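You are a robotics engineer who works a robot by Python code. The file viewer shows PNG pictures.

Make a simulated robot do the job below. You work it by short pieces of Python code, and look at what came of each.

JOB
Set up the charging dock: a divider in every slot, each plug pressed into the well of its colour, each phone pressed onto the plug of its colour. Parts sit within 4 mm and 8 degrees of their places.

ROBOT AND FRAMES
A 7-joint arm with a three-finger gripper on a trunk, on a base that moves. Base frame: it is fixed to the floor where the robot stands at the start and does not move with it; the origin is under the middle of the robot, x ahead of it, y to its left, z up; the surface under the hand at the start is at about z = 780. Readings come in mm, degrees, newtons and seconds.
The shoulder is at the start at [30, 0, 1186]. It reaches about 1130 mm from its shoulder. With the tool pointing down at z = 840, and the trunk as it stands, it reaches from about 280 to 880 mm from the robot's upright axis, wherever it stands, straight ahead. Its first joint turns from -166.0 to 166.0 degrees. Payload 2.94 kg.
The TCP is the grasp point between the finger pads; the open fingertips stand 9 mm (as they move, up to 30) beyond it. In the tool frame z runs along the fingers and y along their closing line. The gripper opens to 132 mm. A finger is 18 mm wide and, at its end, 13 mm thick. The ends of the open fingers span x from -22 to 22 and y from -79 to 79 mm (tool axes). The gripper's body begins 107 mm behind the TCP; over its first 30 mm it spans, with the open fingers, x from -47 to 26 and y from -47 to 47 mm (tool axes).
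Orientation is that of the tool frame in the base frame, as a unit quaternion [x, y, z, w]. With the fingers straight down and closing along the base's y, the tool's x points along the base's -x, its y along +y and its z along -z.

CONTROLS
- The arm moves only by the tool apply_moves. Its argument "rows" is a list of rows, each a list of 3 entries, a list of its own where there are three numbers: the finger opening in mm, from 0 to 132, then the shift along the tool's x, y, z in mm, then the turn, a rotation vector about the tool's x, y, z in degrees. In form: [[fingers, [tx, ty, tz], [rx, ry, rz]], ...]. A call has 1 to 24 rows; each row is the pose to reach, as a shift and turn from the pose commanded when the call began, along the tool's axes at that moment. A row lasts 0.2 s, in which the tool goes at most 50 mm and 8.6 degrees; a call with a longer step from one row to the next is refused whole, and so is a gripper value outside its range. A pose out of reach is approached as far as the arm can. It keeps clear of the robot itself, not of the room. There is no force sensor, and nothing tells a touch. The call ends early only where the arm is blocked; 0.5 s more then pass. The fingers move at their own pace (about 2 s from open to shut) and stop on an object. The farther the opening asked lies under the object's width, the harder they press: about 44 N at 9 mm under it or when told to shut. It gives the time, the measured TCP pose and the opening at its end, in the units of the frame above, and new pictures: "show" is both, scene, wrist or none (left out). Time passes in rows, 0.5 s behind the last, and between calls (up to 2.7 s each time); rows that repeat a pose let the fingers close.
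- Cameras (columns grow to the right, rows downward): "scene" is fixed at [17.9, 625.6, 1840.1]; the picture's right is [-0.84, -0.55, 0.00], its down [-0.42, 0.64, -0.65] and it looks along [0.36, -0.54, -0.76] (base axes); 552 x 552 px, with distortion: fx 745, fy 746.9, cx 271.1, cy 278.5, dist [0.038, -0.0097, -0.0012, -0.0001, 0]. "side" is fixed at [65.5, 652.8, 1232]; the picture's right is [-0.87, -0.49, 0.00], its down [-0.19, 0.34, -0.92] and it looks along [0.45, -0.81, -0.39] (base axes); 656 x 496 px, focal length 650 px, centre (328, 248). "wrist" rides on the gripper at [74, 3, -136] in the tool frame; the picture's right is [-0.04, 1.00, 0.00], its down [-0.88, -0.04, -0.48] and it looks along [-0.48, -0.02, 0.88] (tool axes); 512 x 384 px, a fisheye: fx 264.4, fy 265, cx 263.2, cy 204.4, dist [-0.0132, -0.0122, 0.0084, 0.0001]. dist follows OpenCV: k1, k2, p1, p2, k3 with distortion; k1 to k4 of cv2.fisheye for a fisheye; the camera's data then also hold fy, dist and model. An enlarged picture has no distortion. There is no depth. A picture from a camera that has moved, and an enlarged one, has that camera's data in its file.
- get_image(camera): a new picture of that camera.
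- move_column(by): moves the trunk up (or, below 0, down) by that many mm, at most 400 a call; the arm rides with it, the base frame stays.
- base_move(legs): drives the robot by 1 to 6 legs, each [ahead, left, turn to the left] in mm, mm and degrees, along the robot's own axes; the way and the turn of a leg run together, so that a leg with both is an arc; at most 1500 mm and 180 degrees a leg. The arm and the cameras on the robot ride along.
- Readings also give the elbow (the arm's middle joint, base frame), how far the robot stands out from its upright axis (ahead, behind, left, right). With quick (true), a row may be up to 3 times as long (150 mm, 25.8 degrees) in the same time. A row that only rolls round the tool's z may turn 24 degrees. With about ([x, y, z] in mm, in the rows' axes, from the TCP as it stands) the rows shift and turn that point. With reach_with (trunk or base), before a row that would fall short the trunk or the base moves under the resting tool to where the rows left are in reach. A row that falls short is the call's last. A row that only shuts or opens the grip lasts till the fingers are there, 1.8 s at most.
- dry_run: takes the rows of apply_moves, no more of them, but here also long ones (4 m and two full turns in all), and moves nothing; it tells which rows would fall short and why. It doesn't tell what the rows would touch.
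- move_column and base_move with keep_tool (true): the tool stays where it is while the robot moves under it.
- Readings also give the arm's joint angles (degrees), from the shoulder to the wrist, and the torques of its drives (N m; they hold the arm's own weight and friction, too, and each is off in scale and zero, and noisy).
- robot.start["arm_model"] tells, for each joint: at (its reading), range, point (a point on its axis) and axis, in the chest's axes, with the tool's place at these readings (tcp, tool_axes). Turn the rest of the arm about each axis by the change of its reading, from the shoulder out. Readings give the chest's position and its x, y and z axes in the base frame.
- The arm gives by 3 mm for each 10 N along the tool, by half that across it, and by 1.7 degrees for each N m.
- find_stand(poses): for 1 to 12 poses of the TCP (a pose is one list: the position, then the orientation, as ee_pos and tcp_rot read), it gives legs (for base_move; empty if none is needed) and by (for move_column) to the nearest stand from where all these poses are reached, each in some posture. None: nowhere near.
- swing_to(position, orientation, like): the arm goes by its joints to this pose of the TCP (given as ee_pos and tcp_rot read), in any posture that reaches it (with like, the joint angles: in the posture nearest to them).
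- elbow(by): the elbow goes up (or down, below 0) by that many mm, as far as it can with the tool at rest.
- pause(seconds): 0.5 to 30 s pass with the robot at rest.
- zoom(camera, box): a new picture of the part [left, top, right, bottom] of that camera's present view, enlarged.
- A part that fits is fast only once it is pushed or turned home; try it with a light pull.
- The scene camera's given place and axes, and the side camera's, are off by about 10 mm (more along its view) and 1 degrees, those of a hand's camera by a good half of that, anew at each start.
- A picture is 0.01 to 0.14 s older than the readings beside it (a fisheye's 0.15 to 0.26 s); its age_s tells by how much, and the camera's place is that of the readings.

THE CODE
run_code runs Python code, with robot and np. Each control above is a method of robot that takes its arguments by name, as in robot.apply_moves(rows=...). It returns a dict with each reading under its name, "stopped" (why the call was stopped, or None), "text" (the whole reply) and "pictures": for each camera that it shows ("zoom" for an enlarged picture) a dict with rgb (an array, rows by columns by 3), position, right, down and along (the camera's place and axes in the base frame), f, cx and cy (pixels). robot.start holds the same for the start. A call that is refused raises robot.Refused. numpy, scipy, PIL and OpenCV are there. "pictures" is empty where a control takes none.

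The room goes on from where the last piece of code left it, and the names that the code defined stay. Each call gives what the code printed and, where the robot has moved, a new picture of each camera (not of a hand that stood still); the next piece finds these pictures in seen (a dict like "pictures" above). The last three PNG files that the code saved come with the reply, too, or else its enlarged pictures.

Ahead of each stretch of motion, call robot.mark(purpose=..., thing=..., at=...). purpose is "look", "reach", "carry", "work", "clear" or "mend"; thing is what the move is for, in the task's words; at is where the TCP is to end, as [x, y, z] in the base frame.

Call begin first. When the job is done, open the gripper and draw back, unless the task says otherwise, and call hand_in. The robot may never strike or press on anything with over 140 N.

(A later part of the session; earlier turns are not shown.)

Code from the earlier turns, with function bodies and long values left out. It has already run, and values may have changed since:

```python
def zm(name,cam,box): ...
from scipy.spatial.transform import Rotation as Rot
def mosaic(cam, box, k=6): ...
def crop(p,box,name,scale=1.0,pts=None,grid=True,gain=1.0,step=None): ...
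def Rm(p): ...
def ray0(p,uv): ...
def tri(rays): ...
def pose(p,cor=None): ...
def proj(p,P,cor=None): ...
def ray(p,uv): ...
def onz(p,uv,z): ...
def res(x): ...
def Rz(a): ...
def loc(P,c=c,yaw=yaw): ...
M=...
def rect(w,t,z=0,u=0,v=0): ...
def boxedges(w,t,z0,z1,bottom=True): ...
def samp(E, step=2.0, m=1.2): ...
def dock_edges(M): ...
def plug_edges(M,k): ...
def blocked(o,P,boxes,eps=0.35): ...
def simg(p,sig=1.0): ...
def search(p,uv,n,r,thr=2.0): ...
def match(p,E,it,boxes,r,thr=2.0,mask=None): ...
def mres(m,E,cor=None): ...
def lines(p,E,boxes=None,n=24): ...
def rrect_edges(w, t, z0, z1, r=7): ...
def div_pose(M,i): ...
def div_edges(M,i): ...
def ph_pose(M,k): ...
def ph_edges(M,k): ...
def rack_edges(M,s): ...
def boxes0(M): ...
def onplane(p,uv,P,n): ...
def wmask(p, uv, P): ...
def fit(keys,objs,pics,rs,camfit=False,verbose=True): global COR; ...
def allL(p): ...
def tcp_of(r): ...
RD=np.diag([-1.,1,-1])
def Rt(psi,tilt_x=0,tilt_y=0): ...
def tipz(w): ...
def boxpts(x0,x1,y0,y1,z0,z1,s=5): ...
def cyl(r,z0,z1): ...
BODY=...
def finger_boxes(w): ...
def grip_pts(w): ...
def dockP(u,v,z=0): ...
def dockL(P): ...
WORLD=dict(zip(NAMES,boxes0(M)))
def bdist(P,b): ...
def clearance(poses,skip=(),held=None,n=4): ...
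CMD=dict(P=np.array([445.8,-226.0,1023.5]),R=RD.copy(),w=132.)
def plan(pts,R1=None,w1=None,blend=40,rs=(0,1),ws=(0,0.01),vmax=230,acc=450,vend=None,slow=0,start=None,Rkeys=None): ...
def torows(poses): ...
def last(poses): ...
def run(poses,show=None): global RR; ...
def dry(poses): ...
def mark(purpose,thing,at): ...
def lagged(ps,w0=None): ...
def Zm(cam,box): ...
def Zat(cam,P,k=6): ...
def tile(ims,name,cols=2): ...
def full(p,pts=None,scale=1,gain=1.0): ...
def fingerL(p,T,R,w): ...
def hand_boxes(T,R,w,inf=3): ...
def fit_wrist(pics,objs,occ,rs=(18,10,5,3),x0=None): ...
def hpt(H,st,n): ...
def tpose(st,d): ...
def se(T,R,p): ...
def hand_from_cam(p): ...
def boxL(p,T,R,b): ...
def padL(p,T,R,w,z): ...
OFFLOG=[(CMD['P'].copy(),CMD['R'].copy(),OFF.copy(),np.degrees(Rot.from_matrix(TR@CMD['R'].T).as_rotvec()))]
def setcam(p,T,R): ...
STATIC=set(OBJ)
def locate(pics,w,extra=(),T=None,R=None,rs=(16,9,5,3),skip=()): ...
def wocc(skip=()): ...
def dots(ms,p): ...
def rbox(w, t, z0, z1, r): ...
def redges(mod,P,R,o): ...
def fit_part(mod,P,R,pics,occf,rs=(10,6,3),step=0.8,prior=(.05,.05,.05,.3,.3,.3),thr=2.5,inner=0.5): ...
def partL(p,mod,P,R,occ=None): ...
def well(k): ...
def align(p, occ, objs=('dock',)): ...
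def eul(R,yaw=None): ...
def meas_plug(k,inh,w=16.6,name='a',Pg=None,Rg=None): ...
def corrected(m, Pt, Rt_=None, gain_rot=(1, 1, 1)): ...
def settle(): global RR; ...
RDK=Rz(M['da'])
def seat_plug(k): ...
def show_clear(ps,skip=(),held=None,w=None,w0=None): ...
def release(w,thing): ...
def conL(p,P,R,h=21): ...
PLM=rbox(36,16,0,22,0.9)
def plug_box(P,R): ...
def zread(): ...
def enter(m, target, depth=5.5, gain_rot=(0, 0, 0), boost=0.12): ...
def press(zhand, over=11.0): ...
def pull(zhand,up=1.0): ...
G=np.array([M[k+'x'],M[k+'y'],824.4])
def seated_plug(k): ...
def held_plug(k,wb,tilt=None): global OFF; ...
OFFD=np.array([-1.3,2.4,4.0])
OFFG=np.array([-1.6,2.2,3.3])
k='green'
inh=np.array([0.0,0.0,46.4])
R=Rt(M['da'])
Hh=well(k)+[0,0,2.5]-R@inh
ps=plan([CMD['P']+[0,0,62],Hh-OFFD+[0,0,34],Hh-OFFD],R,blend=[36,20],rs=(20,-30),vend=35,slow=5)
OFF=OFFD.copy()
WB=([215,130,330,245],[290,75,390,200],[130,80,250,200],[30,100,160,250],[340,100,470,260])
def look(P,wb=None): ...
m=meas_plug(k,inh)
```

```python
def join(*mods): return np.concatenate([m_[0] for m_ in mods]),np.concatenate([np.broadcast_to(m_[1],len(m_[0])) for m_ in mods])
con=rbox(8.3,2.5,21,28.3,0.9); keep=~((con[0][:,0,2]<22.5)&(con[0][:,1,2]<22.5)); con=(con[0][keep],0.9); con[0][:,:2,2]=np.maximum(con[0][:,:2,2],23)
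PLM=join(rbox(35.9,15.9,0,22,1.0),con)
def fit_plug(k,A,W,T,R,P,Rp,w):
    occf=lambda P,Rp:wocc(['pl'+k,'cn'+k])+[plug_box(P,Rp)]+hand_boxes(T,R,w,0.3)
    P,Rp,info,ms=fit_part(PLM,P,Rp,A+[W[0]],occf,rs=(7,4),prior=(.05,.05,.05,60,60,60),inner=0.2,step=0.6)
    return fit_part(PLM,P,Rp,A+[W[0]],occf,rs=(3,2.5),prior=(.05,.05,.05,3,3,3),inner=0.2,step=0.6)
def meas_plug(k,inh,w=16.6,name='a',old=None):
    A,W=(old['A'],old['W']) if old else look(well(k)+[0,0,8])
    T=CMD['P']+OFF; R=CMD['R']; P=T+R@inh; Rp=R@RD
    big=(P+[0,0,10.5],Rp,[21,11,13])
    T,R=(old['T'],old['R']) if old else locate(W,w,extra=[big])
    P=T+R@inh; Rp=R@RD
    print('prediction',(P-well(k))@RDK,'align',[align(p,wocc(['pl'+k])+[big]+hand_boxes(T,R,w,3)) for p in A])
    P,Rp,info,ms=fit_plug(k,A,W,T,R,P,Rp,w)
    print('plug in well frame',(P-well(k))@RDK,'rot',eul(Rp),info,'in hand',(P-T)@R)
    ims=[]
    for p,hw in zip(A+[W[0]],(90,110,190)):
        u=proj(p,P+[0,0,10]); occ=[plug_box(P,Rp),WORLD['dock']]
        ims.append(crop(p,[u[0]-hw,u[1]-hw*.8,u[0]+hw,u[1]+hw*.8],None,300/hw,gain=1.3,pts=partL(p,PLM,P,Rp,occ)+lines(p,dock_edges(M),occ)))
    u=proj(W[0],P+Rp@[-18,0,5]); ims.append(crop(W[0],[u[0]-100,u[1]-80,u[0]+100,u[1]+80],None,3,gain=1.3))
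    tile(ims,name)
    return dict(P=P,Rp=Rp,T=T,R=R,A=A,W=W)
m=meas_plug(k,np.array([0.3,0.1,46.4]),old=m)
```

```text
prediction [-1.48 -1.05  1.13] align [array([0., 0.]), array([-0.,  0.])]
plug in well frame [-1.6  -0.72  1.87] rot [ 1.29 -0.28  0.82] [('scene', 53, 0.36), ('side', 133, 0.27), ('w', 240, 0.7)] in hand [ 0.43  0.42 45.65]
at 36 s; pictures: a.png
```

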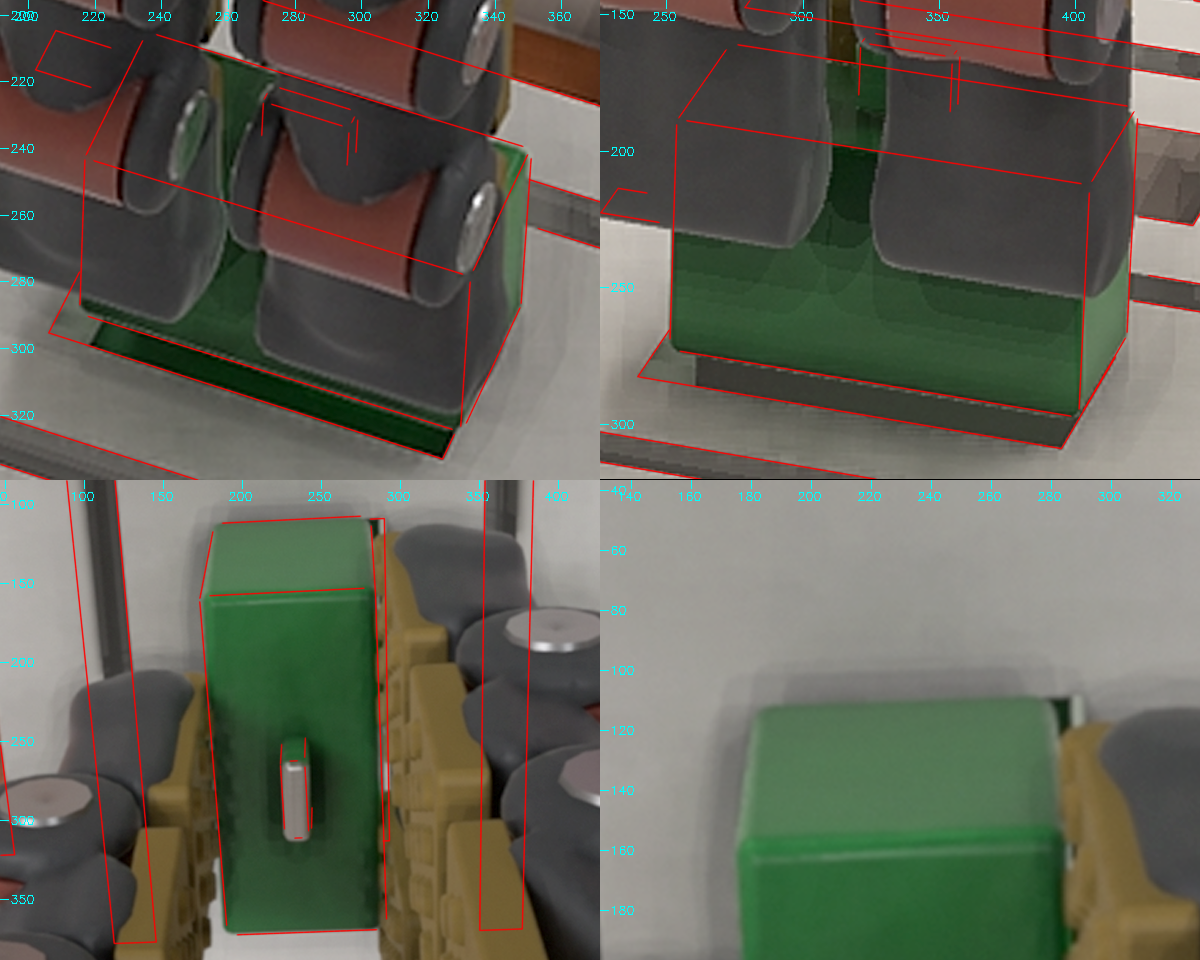

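```python
def do_plug(k,m,adj=(0,0,0),gain_rot=(0,0,0)):
    m=dict(m); m['P']=m['P']+RDK@np.array(adj,float)
    zh=m['T'][2]-(m['P']-well(k))[2]-14; zr=zread()-(m['T'][2]-zh)
    mark('work',k+' plug',np.r_[(m['T']+well(k)-m['P'])[:2],zh])
    if enter(m,well(k),boost=0.2,gain_rot=gain_rot)>2.5:
        z=press(zh,12); print('reading at home',z,'expected',zr)
        if z-zr<2.2: pull(zh,0.6); return True
    return False
print(do_plug(k,m,(0,-0.2,-0.3)))
Aq=Zat('side',well(k)+[0,0,8]); crop(Aq,[200,150,460,350],'b',3,gain=1.4)
```

```text
t=36.8 n=5 pos [416.8 -63.  848.1] err [-2.91  2.81  7.28] rot err [-0.1  -0.12  0.  ] w 15.8 stopped None
entered by about 1.5 of 5.5
False
at 37 s; pictures: scene, wrist, side, b.png
```

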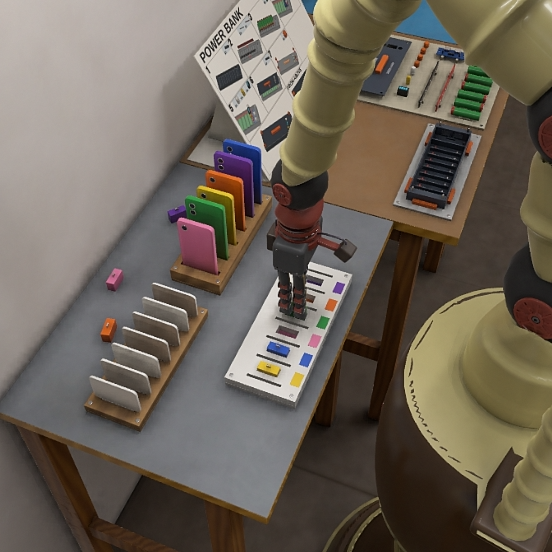

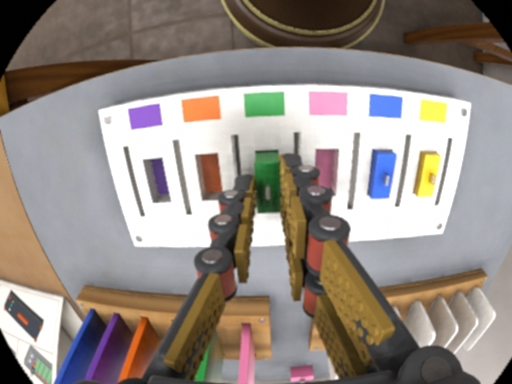

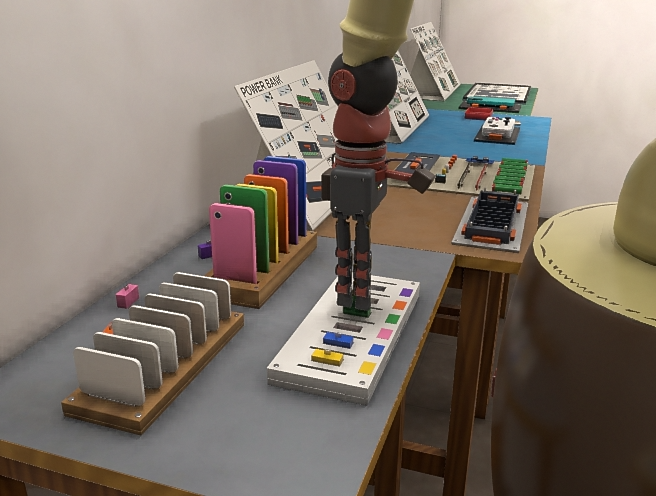

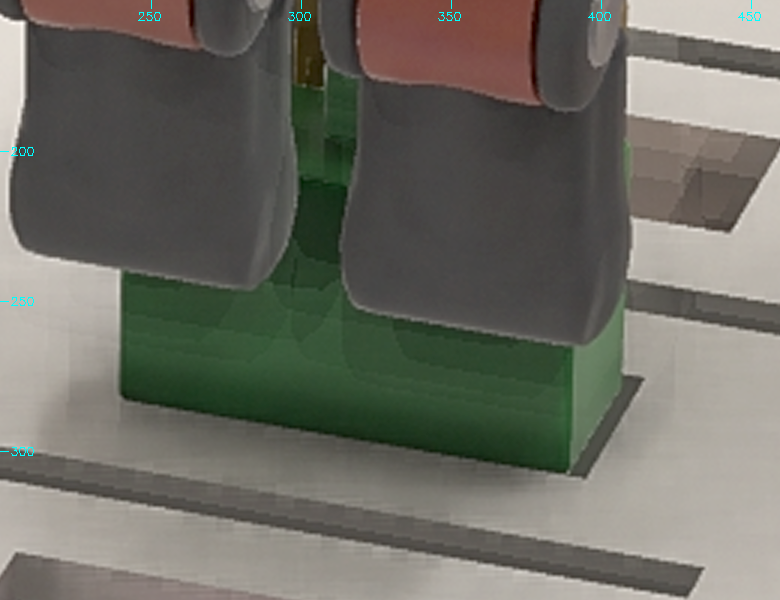

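```python
settle(); OFF=np.array([-1.9,2.0,7.5])
m=meas_plug(k,np.array([0.4,0.4,45.8]))
```

```text
rest 37.3 pos [416.8, -64.1, 843.4] err [-2.91  1.71  2.58] w 15.8 q [9.4, 10.9, 43.5, 111.5, -1.1, 14.1, -18.2] tau [-1.57, -20.49, -19.01, -5.16, 0.17, -0.66, -0.03]
hand [417.28 -64.33 846.75] off [-2.43  1.49  5.93] rot [ 0.36  0.49 -0.12] n 1273 med 0.50
prediction [-0.17  1.13 -2.03] align [array([0.17, 0.05]), array([0.03, 0.04])]
plug in well frame [-0.06  0.33 -2.5 ] rot [ 0.58  0.58 -0.56] [('scene', 20, 0.11), ('side', 57, 0.53), ('w', 185, 0.5)] in hand [ 0.28 -0.41 46.26]
at 37 s; pictures: scene, wrist, side, a.png
```

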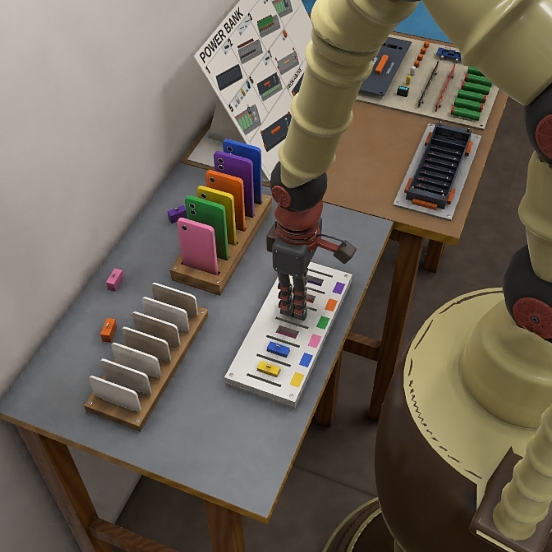

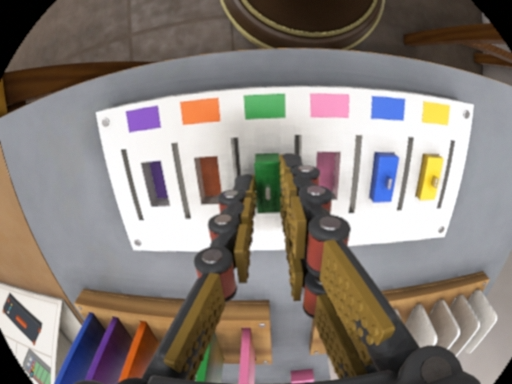

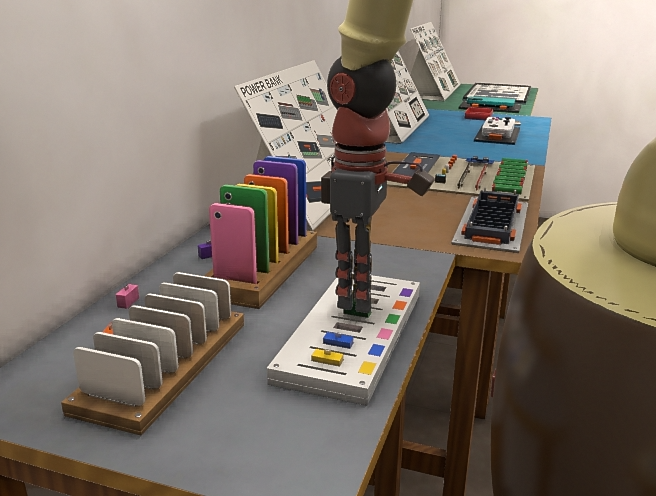

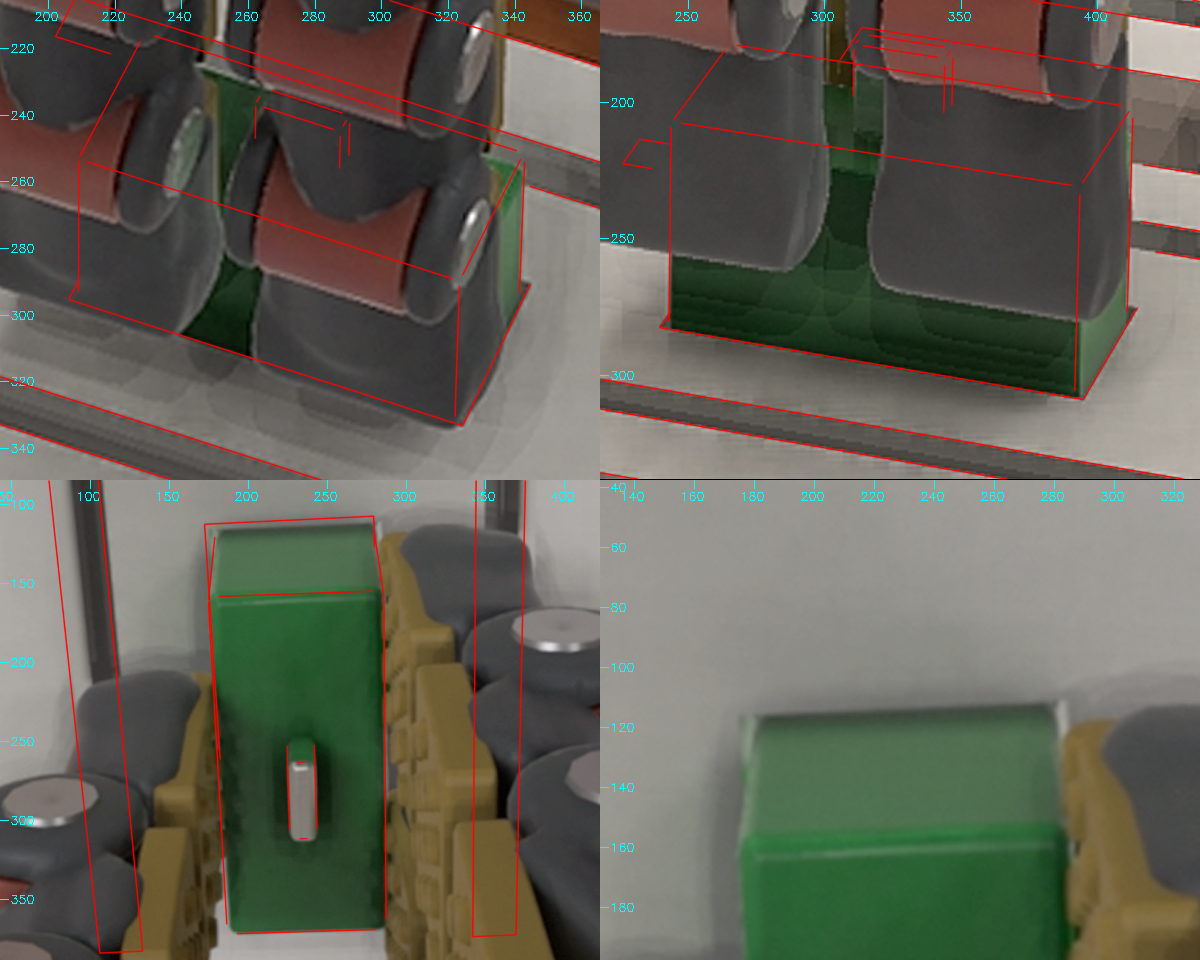

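```python
OFFLOG.pop()
zh=835.2
z=press(zh,12); print(z)
if z<837.5: pull(zh,0.6)
Aq=Zat('side',well(k)+[0,0,8]); crop(Aq,[200,150,460,350],'b',3,gain=1.4)
```

```text
t=38.7 n=6 pos [415.5 -64.5 836.1] err [-4.21  1.31 12.9 ] rot err [-0.37  0.31 -0.23] w 15.8 stopped None
pressed: tau [-1.07, -12.7, -13.59, -5.43, 0.31, -1.91, -0.07]
836.1
t=39.7 n=4 pos [415.5 -64.6 836.4] err [-4.21  1.21  0.6 ] rot err [-0.15  0.45 -0.11] w 15.8 stopped None
pull: rose 0.3 tau [0.17, -24.88, -23.69, -6.57, -0.09, -0.61, 0.04]
at 40 s; pictures: scene, wrist, side, b.png
```

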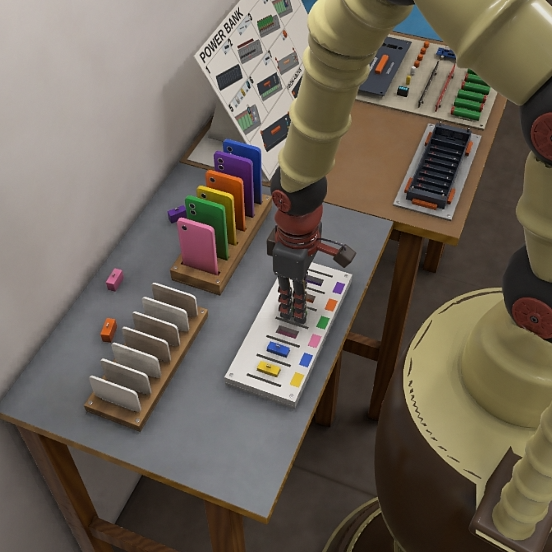

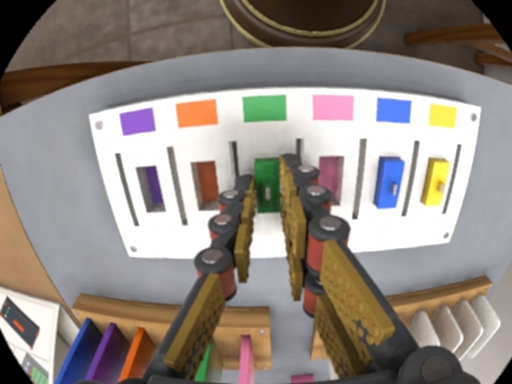

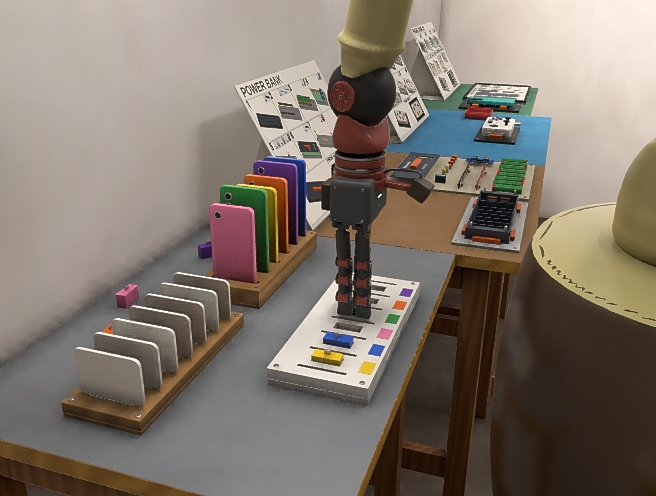

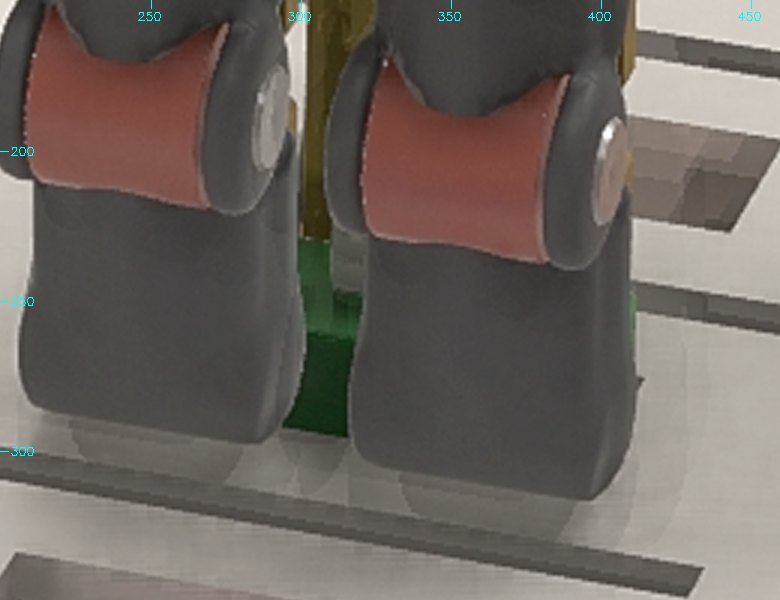

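```python
seat_plug('green')
k='orange'; R=Rt(M[k+'a']); G=np.array([M[k+'x'],M[k+'y'],824.4])
release(28,'green plug')
ps=plan([CMD['P']+[0,0,50],[540,30,922],G-OFFG+[0,0,105],G-OFFG],R,28,blend=[35,60,40],rs=(25,-70),vend=50,slow=10)
show_clear(ps,skip=('table',)); dry(ps)
mark('reach','orange plug',G)
r=run(ps); print(r['joint angles'])
```

```text
t=40.6 n=1 pos [418.9 -64.5 838.1] err [-0.81  1.31  2.3 ] rot err [ 0.12 -0.1  -0.11] w 28.3 stopped None
rows 15 [(('fingers', 'plorange'), 6.1), (('fingers', 'v2'), 14.8), (('fingers', 'drack'), 14.9), (('fingers', 'cngreen'), 19.6), (('fingers', 'plgreen'), 23.5)]
every row is in reach
t=44.2 n=15 pos [678.8 130.3 822.1] err [-2.49  1.13  1.  ] rot err [0.16 0.03 0.24] w 28.3 stopped None
[-11.2, 41.0, 28.4, 73.1, 0.4, 37.1, 77.1]
at 44 s; pictures: scene, wrist, side
```

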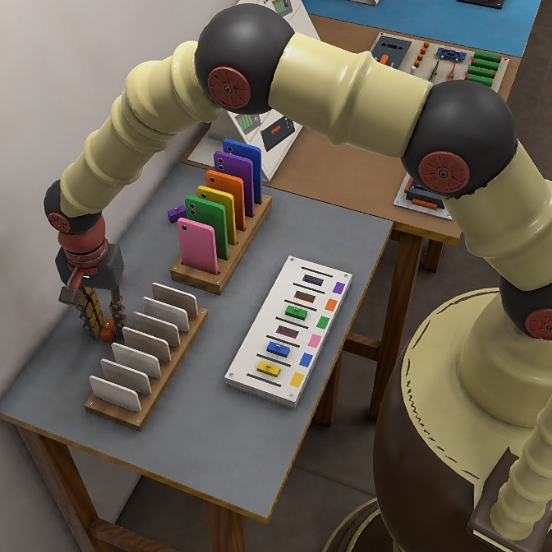

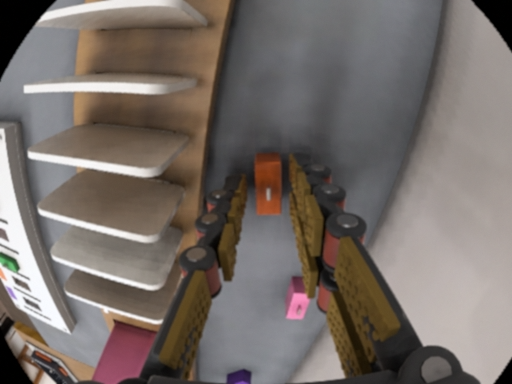

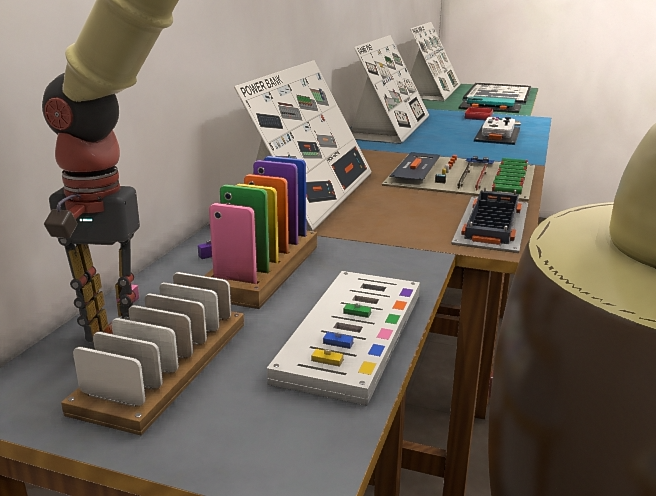

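```python
OFF=np.array([-1.5,1.2,1.5])
A,W=look(G+[0,0,-25],[[215,130,330,245],[100,0,240,130],[20,90,210,260],[60,220,200,350],[260,255,335,330],[340,60,450,300],[200,300,340,384]])
T,R=locate(W,28.3,rs=(18,10,5,3))
tile([full(p,allL(p)+lines(p,[(dockP(u,-330,-24),dockP(u,330,-24)) for u in (390,400)],n=40),gain=1.3) for p in (W[0],W[4],W[5],W[6])],'a')
GD=mosaic('side',[30,60,160,330]); 
crop(GD,[0,0,780,1620],'b',0.65,gain=1.3,pts=sum([list(proj(GD,(BODY[n][::7])@R.T+T)) for n in BODY],[]))
```

```text
hand [680.39 130.22 822.02] off [-0.9   1.06  0.92] rot [-0.01  0.26  0.07] n 2068 med 0.34
at 44 s; pictures: a.png, b.png
```

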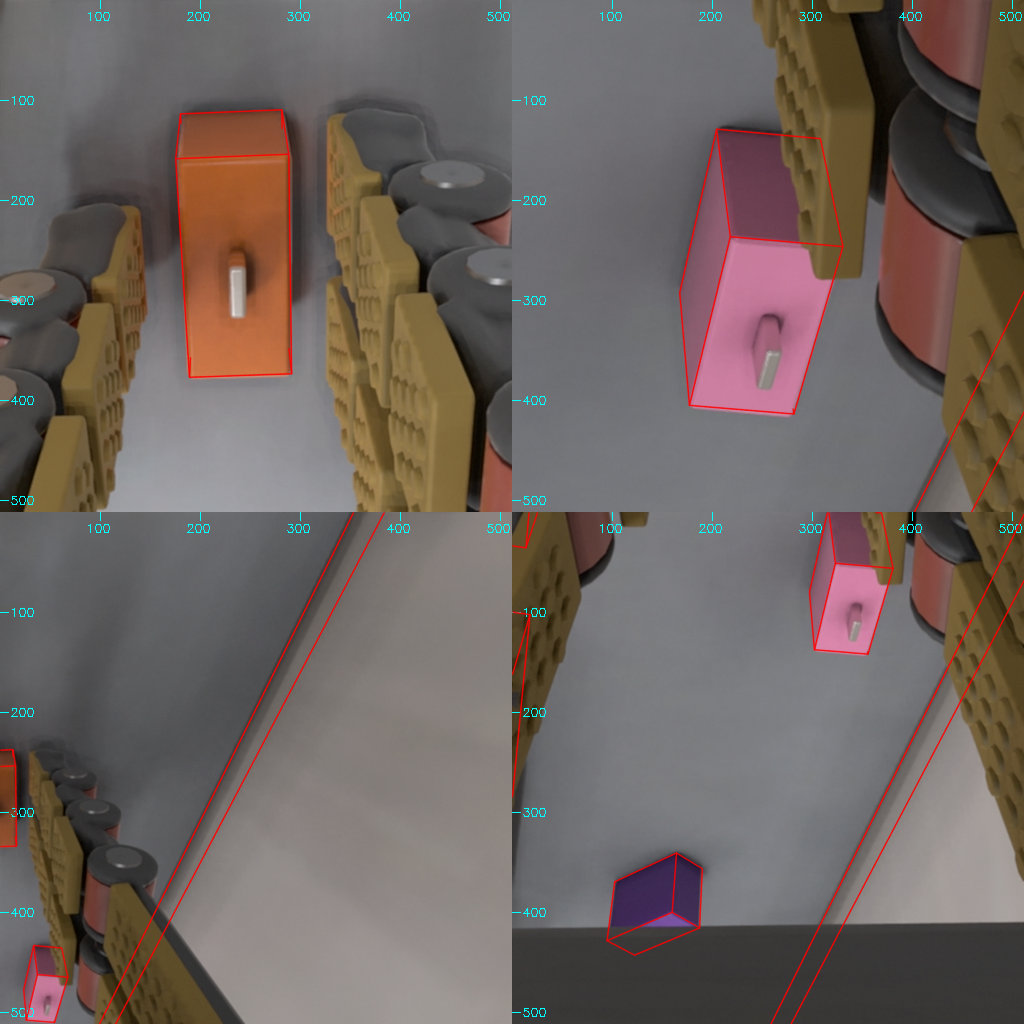

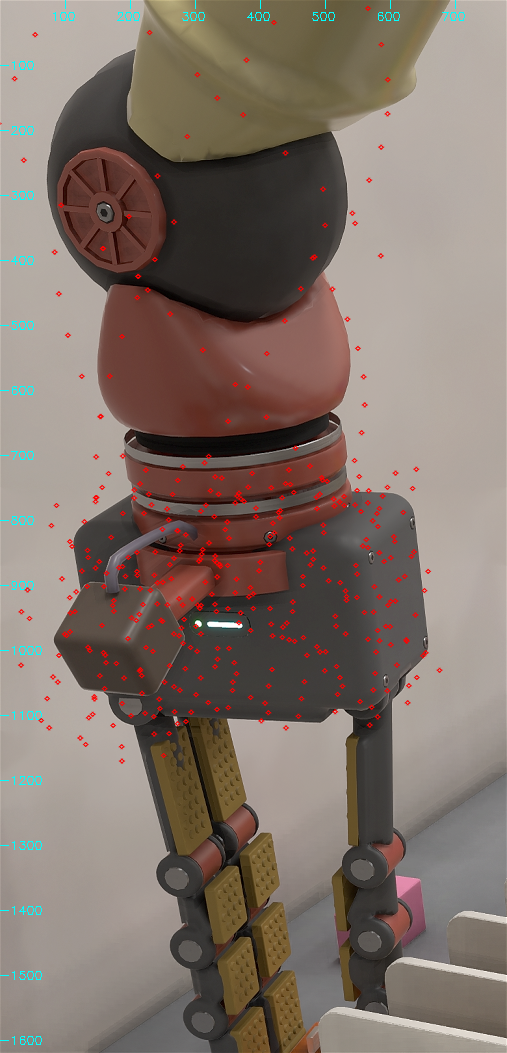

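```python
r=run([(CMD['P']+[0,0.5,3.0],CMD['R'],28)])
if r['ee_pos'][2]>823.0: r=run([(CMD['P'],CMD['R'],6)])
OFFG0=OFFG.copy(); OFFG=np.array([-0.9,1.0,0.5])
inh=held_plug('orange',[[100,0,240,130],[20,90,210,260],[60,220,200,350],[260,255,335,330]])
```

```text
t=44.8 n=1 pos [678.6 131.4 824.9] err [-2.69  1.73  0.8 ] rot err [0.16 0.03 0.24] w 28.3 stopped None
t=45.9 n=1 pos [678.8 131.7 824.9] err [-2.49  2.03  0.8 ] rot err [ 0.1  -0.06  0.24] w 16.3 stopped None
hand [680.68 130.75 825.89] off [-0.62  1.08  1.79] rot [-0.06  0.16  0.12] n 1910 med 0.30
orange [679.98 131.35 779.24] rot in hand [-0.22  0.18 -0.66] [('scene', 164, 0.53), ('side', 58, 0.55), ('w', 186, 0.76)] in hand [ 0.83 -0.26 46.65]
at 46 s; pictures: scene, wrist, side, a.png
```

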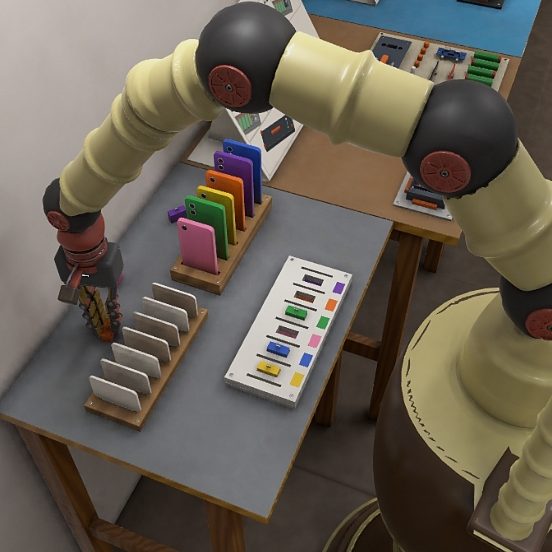

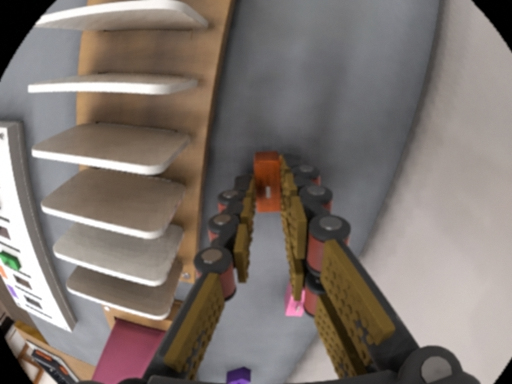

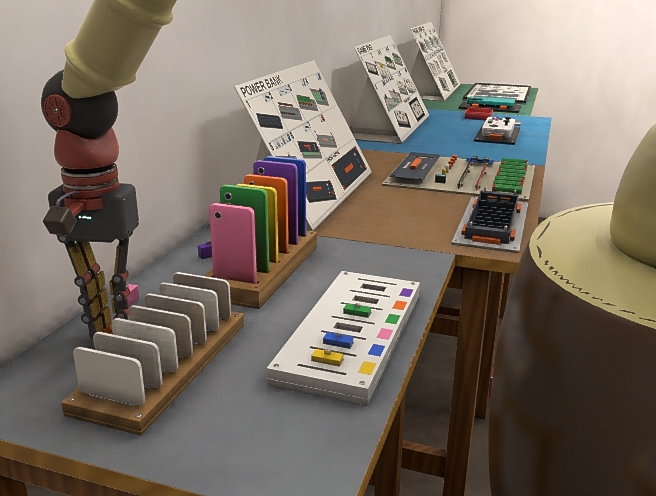

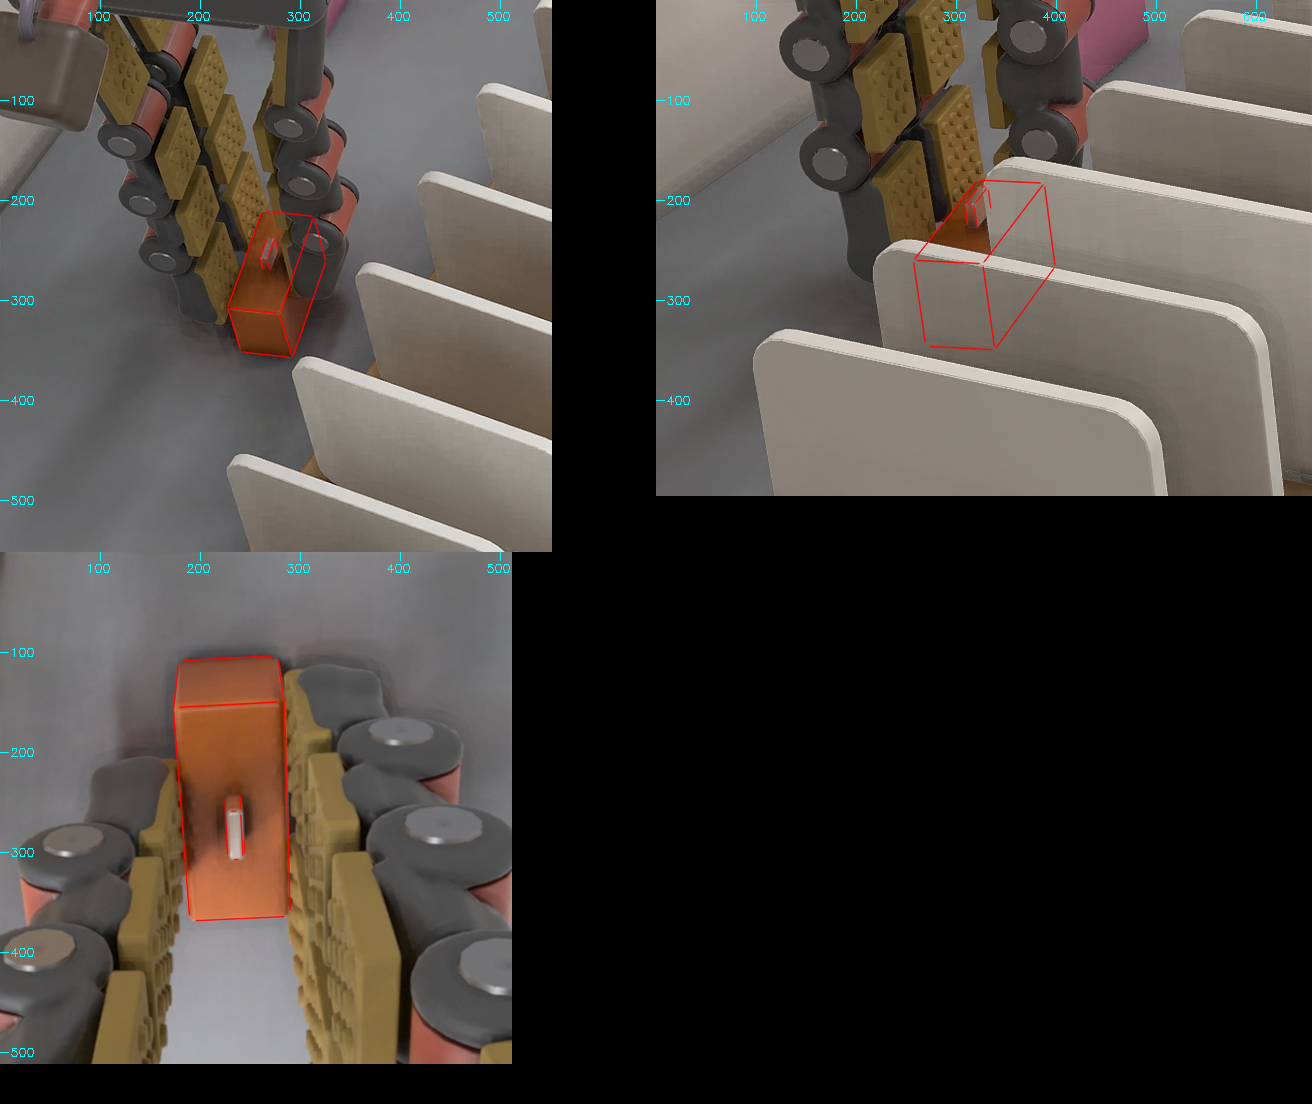

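```python
OFFD=np.array([-2.0,1.3,3.0]); OFFG=np.array([-1.5,1.5,2.0])
k='orange'; inh=np.array([0.8,0.1,46.65]); R=Rt(M['da']); Hh=well(k)+[0,0,2.8]-R@inh
ps=plan([CMD['P']+[0,0,112],[560,30,930],Hh-OFFD+[0,0,45],Hh-OFFD],R,blend=[35,60,28],rs=(75,-35),vend=35,slow=5)
show_clear(ps,skip=('table',),held=boxpts(-18,18,-8,8,24,46.6),w=16)
mark('carry','orange plug',well(k)+[0,0,-14]-R@inh)
r=run(ps); settle(); OFF=OFFD.copy()
m=meas_plug(k,inh)
```

```text
rows 15 [(('held', 'dock'), 1.8), (('fingers', 'plgreen'), 17.3), (('fingers', 'dock'), 19.5), (('fingers', 'cngreen'), 20.1), (('fingers', 'v2'), 20.8)]
t=49.4 n=15 pos [ 425.8 -105.7  852. ] err [-1.16  1.7   2.56] rot err [ 0.01 -0.11  0.  ] w 16.3 stopped None
rest 49.9 pos [426.0, -105.0, 852.1] err [-0.96  2.4   2.66] w 16.3 q [15.1, 10.7, 43.3, 109.4, 0.2, 16.4, -25.4] tau [0.04, -21.74, -19.9, -4.82, 0.12, 0.03, 0.04]
hand [ 426.06 -105.26  852.34] off [-0.9   2.14  2.89] rot [-0.28 -0.12  0.08] n 1440 med 0.33
prediction [1.29 0.4  2.69] align [array([0.16, 0.19]), array([ 0.04, -0.02])]
plug in well frame [ 1.25 -0.16  2.7 ] rot [-0.36 -0.17  0.08] [('scene', 59, 0.33), ('side', 138, 0.22), ('w', 225, 0.37)] in hand [ 0.84 -0.46 46.64]
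at 50 s; pictures: scene, wrist, side, a.png
```

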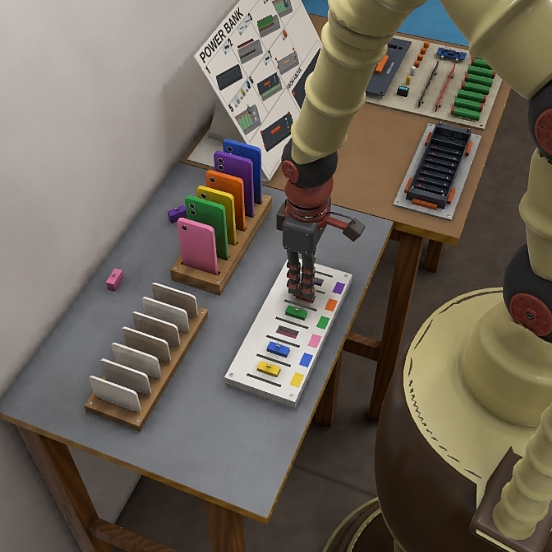

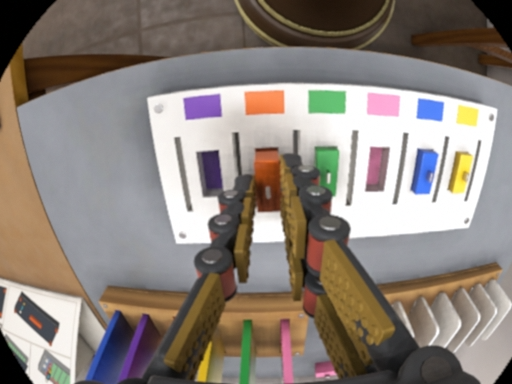

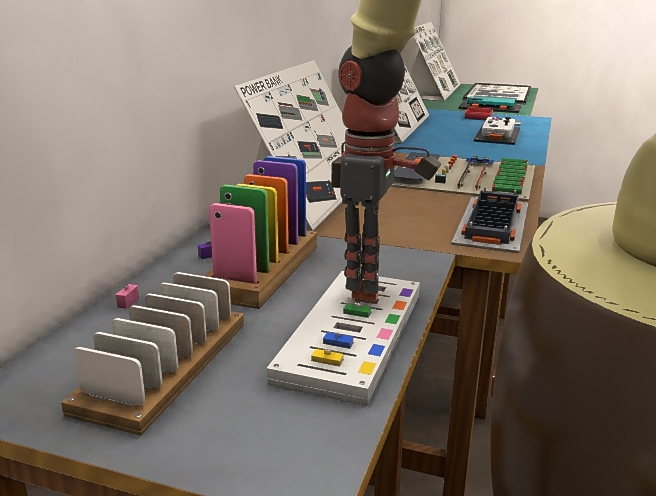

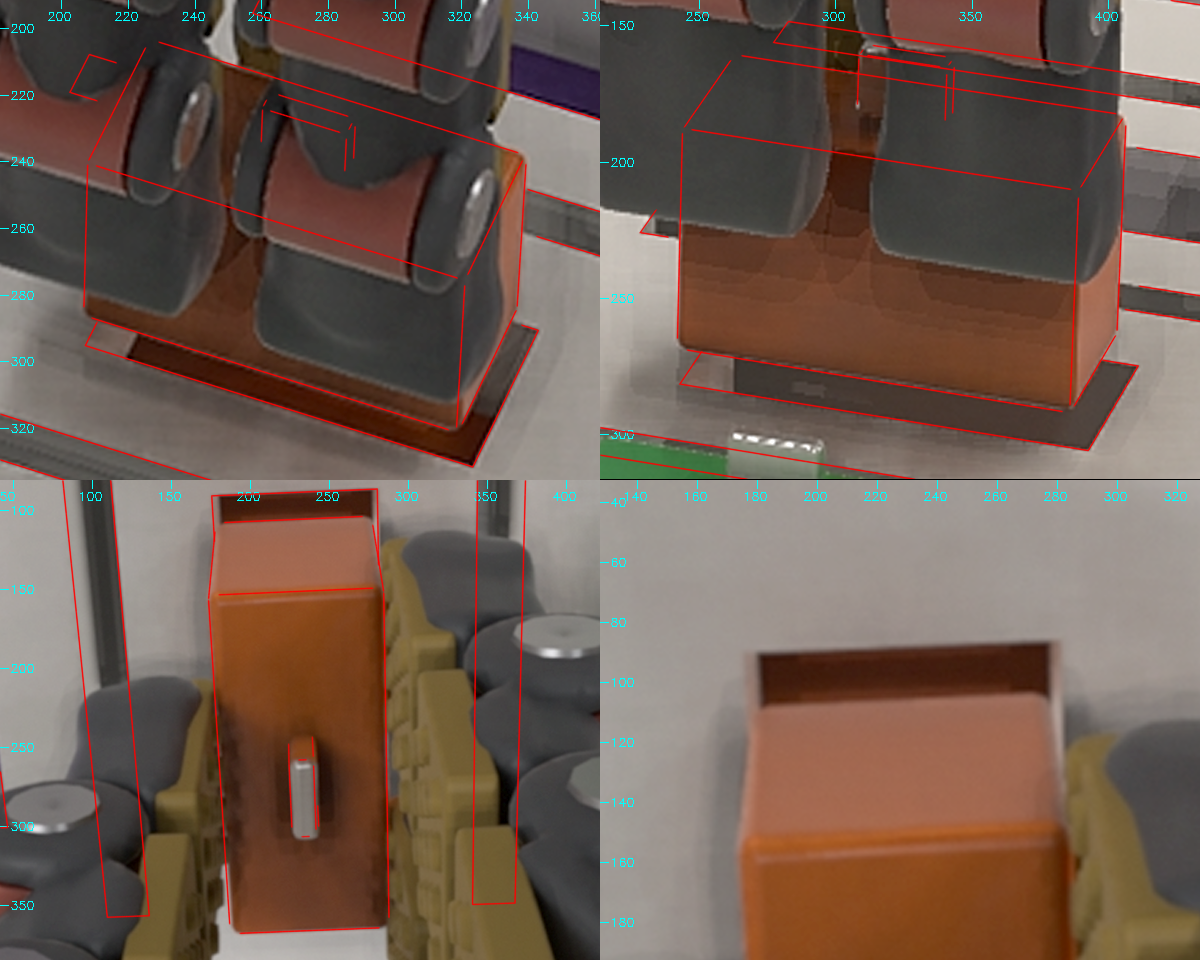

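```python
OFFM=np.array([-1.4,2.3,0])
def drift(m,g=0.5):
    d=(OFFM-(m['T']-CMD['P']))*g; d[2]=0; return d
def do_plug(k,m,adj=(0,0,0),gain_rot=(0,0,0)):
    m=dict(m); d=drift(m); m['P']=m['P']+RDK@np.array(adj,float)+d; m['T']=m['T']+d
    zh=m['T'][2]-(m['P']-well(k))[2]-14; zr=zread()-(m['T'][2]-zh)
    mark('work',k+' plug',np.r_[(m['T']+well(k)-m['P'])[:2],zh])
    if enter(m,well(k),boost=0.0,gain_rot=gain_rot)>2.5:
        z=press(zh,12); print('reading at home',z,'expected',zr)
        if z-zr<2.2: pull(zh,0.6); return True
    return False
print(do_plug(k,m))
Aq=Zat('side',well(k)+[0,0,8]); crop(Aq,[200,150,460,350],'b',3,gain=1.4)
```

```text
t=51.1 n=5 pos [ 425.6 -105.3  845.9] err [-0.35  2.24  4.66] rot err [-0.1  -0.12  0.  ] w 16.3 stopped None
entered by about 3.5 of 5.5
t=52.6 n=6 pos [ 424.8 -105.2  835. ] err [-1.15  2.34 11.37] rot err [0.   0.   0.23] w 16.3 stopped None
pressed: tau [0.04, -12.11, -12.74, -3.45, 0.24, -1.4, -0.12]
reading at home 835.0 expected 835.3981904603977
t=53.5 n=4 pos [ 424.7 -105.3  835.2] err [-1.25  2.24 -1.03] rot err [ 0.12 -0.1   0.  ] w 16.3 stopped None
pull: rose 0.2 tau [0.69, -23.91, -19.7, -4.31, -0.24, 0.36, 0.08]
True
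at 54 s; pictures: scene, wrist, side, b.png
```

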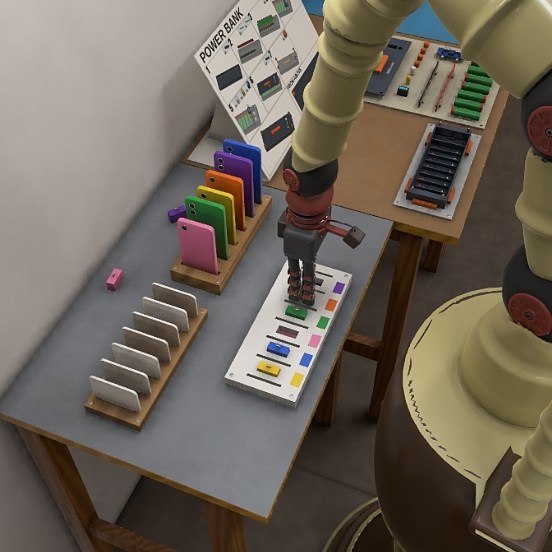

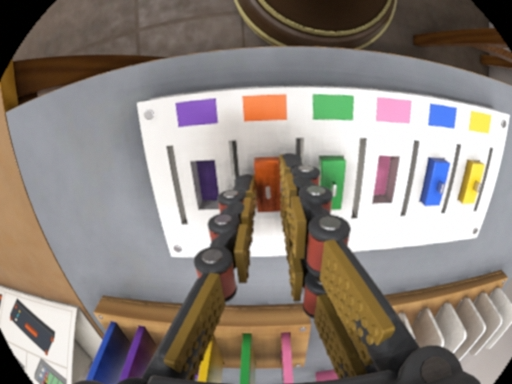

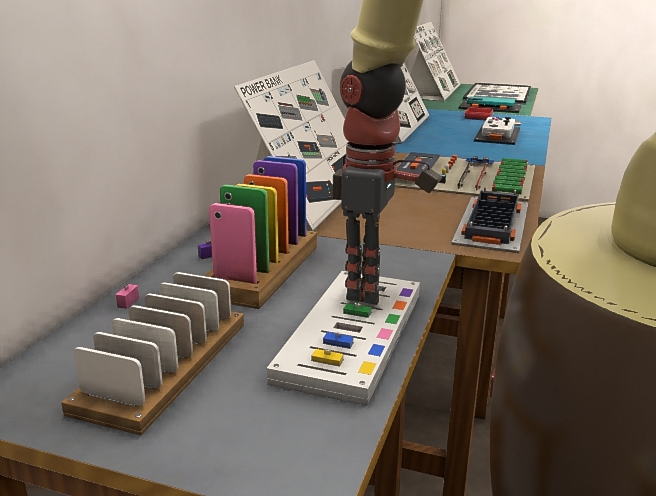

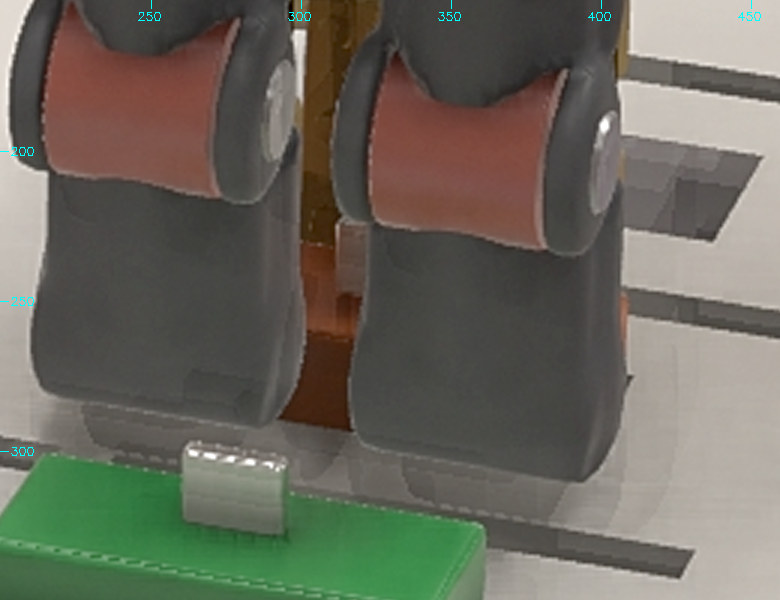

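```python
seat_plug('orange')
BODY['wrist']=np.r_[cyl(40,-250,-175),cyl(48,-320,-240)]
k='pink'; R=Rt(M[k+'a'],-5); G=np.array([M[k+'x'],M[k+'y'],801-5.6])-R[:,2]*29.1
OFFG=np.array([-0.7,1.3,1.6])
st=dict(CMD,w=27)
ps=plan([CMD['P']+[0,0,55],[560,0,925],G-OFFG-R[:,2]*100,G-OFFG],R,27,blend=[38,70,40],rs=(25,-90),vend=40,slow=10,start=st)
show_clear(ps,skip=('table','plpink','plorange','cnorange'),w0=27); dry(ps); print(R[:,2],G)
```

```text
rows 16 [(('fingers', 'wall'), 8.6), (('body', 'wall'), 11.4), (('fingers', 'cngreen'), 22.0), (('wrist', 'wall'), 23.8), (('fingers', 'plgreen'), 25.2)]
every row is in reach
[ 0.08  0.02 -1.  ] [743.4   36.36 824.39]
at 54 s; pictures: scene, wrist, side
```

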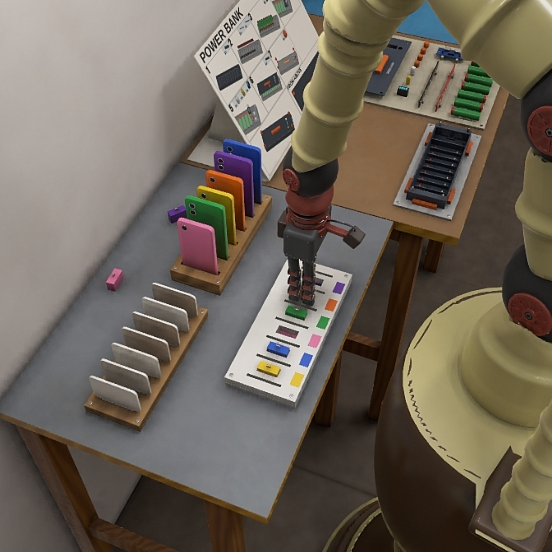

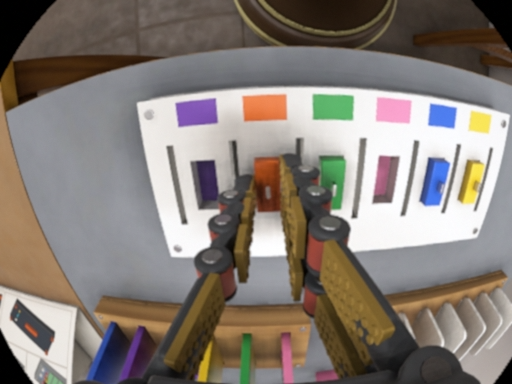

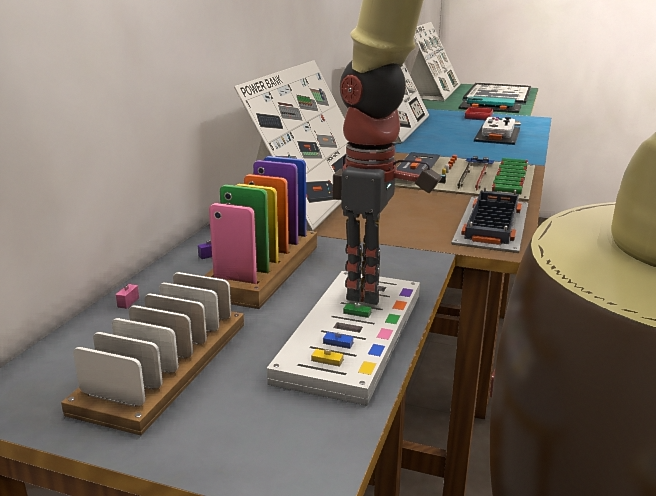

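```python
release(27,'orange plug')
mark('reach','pink plug',G)
r=run(ps); print(r['joint angles'])
if abs(r['ee_pos'][2]+0.5-G[2])<1.7:
    r=run([(CMD['P'],CMD['R'],6)])
    inh=held_plug('pink',[[60,0,240,130],[20,90,210,260],[40,220,200,370],[190,290,340,384]])
```

```text
t=55.1 n=1 pos [ 424.3 -106.7  838.2] err [-1.65  0.84  1.97] rot err [ 0.12 -0.1   0.  ] w 26.9 stopped None
t=59.4 n=16 pos [742.7  36.2 824.6] err [-1.4   1.14  1.81] rot err [0.09 0.02 0.14] w 26.9 stopped None
[-2.4, 44.9, 25.7, 68.8, 2.1, 35.5, 76.1]
t=60.6 n=1 pos [742.8  36.4 824.8] err [-1.3   1.34  2.01] rot err [0.07 0.19 0.14] w 15.7 stopped None
hand [743.56  35.29 823.86] off [-0.54  0.24  1.07] rot [-0.21  0.68  0.05] n 1348 med 0.45
pink [744.63  36.5  779.54] rot in hand [ 4.62 -1.18  0.24] [('scene', 163, 0.45), ('side', 180, 0.91), ('w', 200, 0.57)] in hand [ 0.92 -1.98 44.29]
at 61 s; pictures: scene, wrist, side, a.png
```

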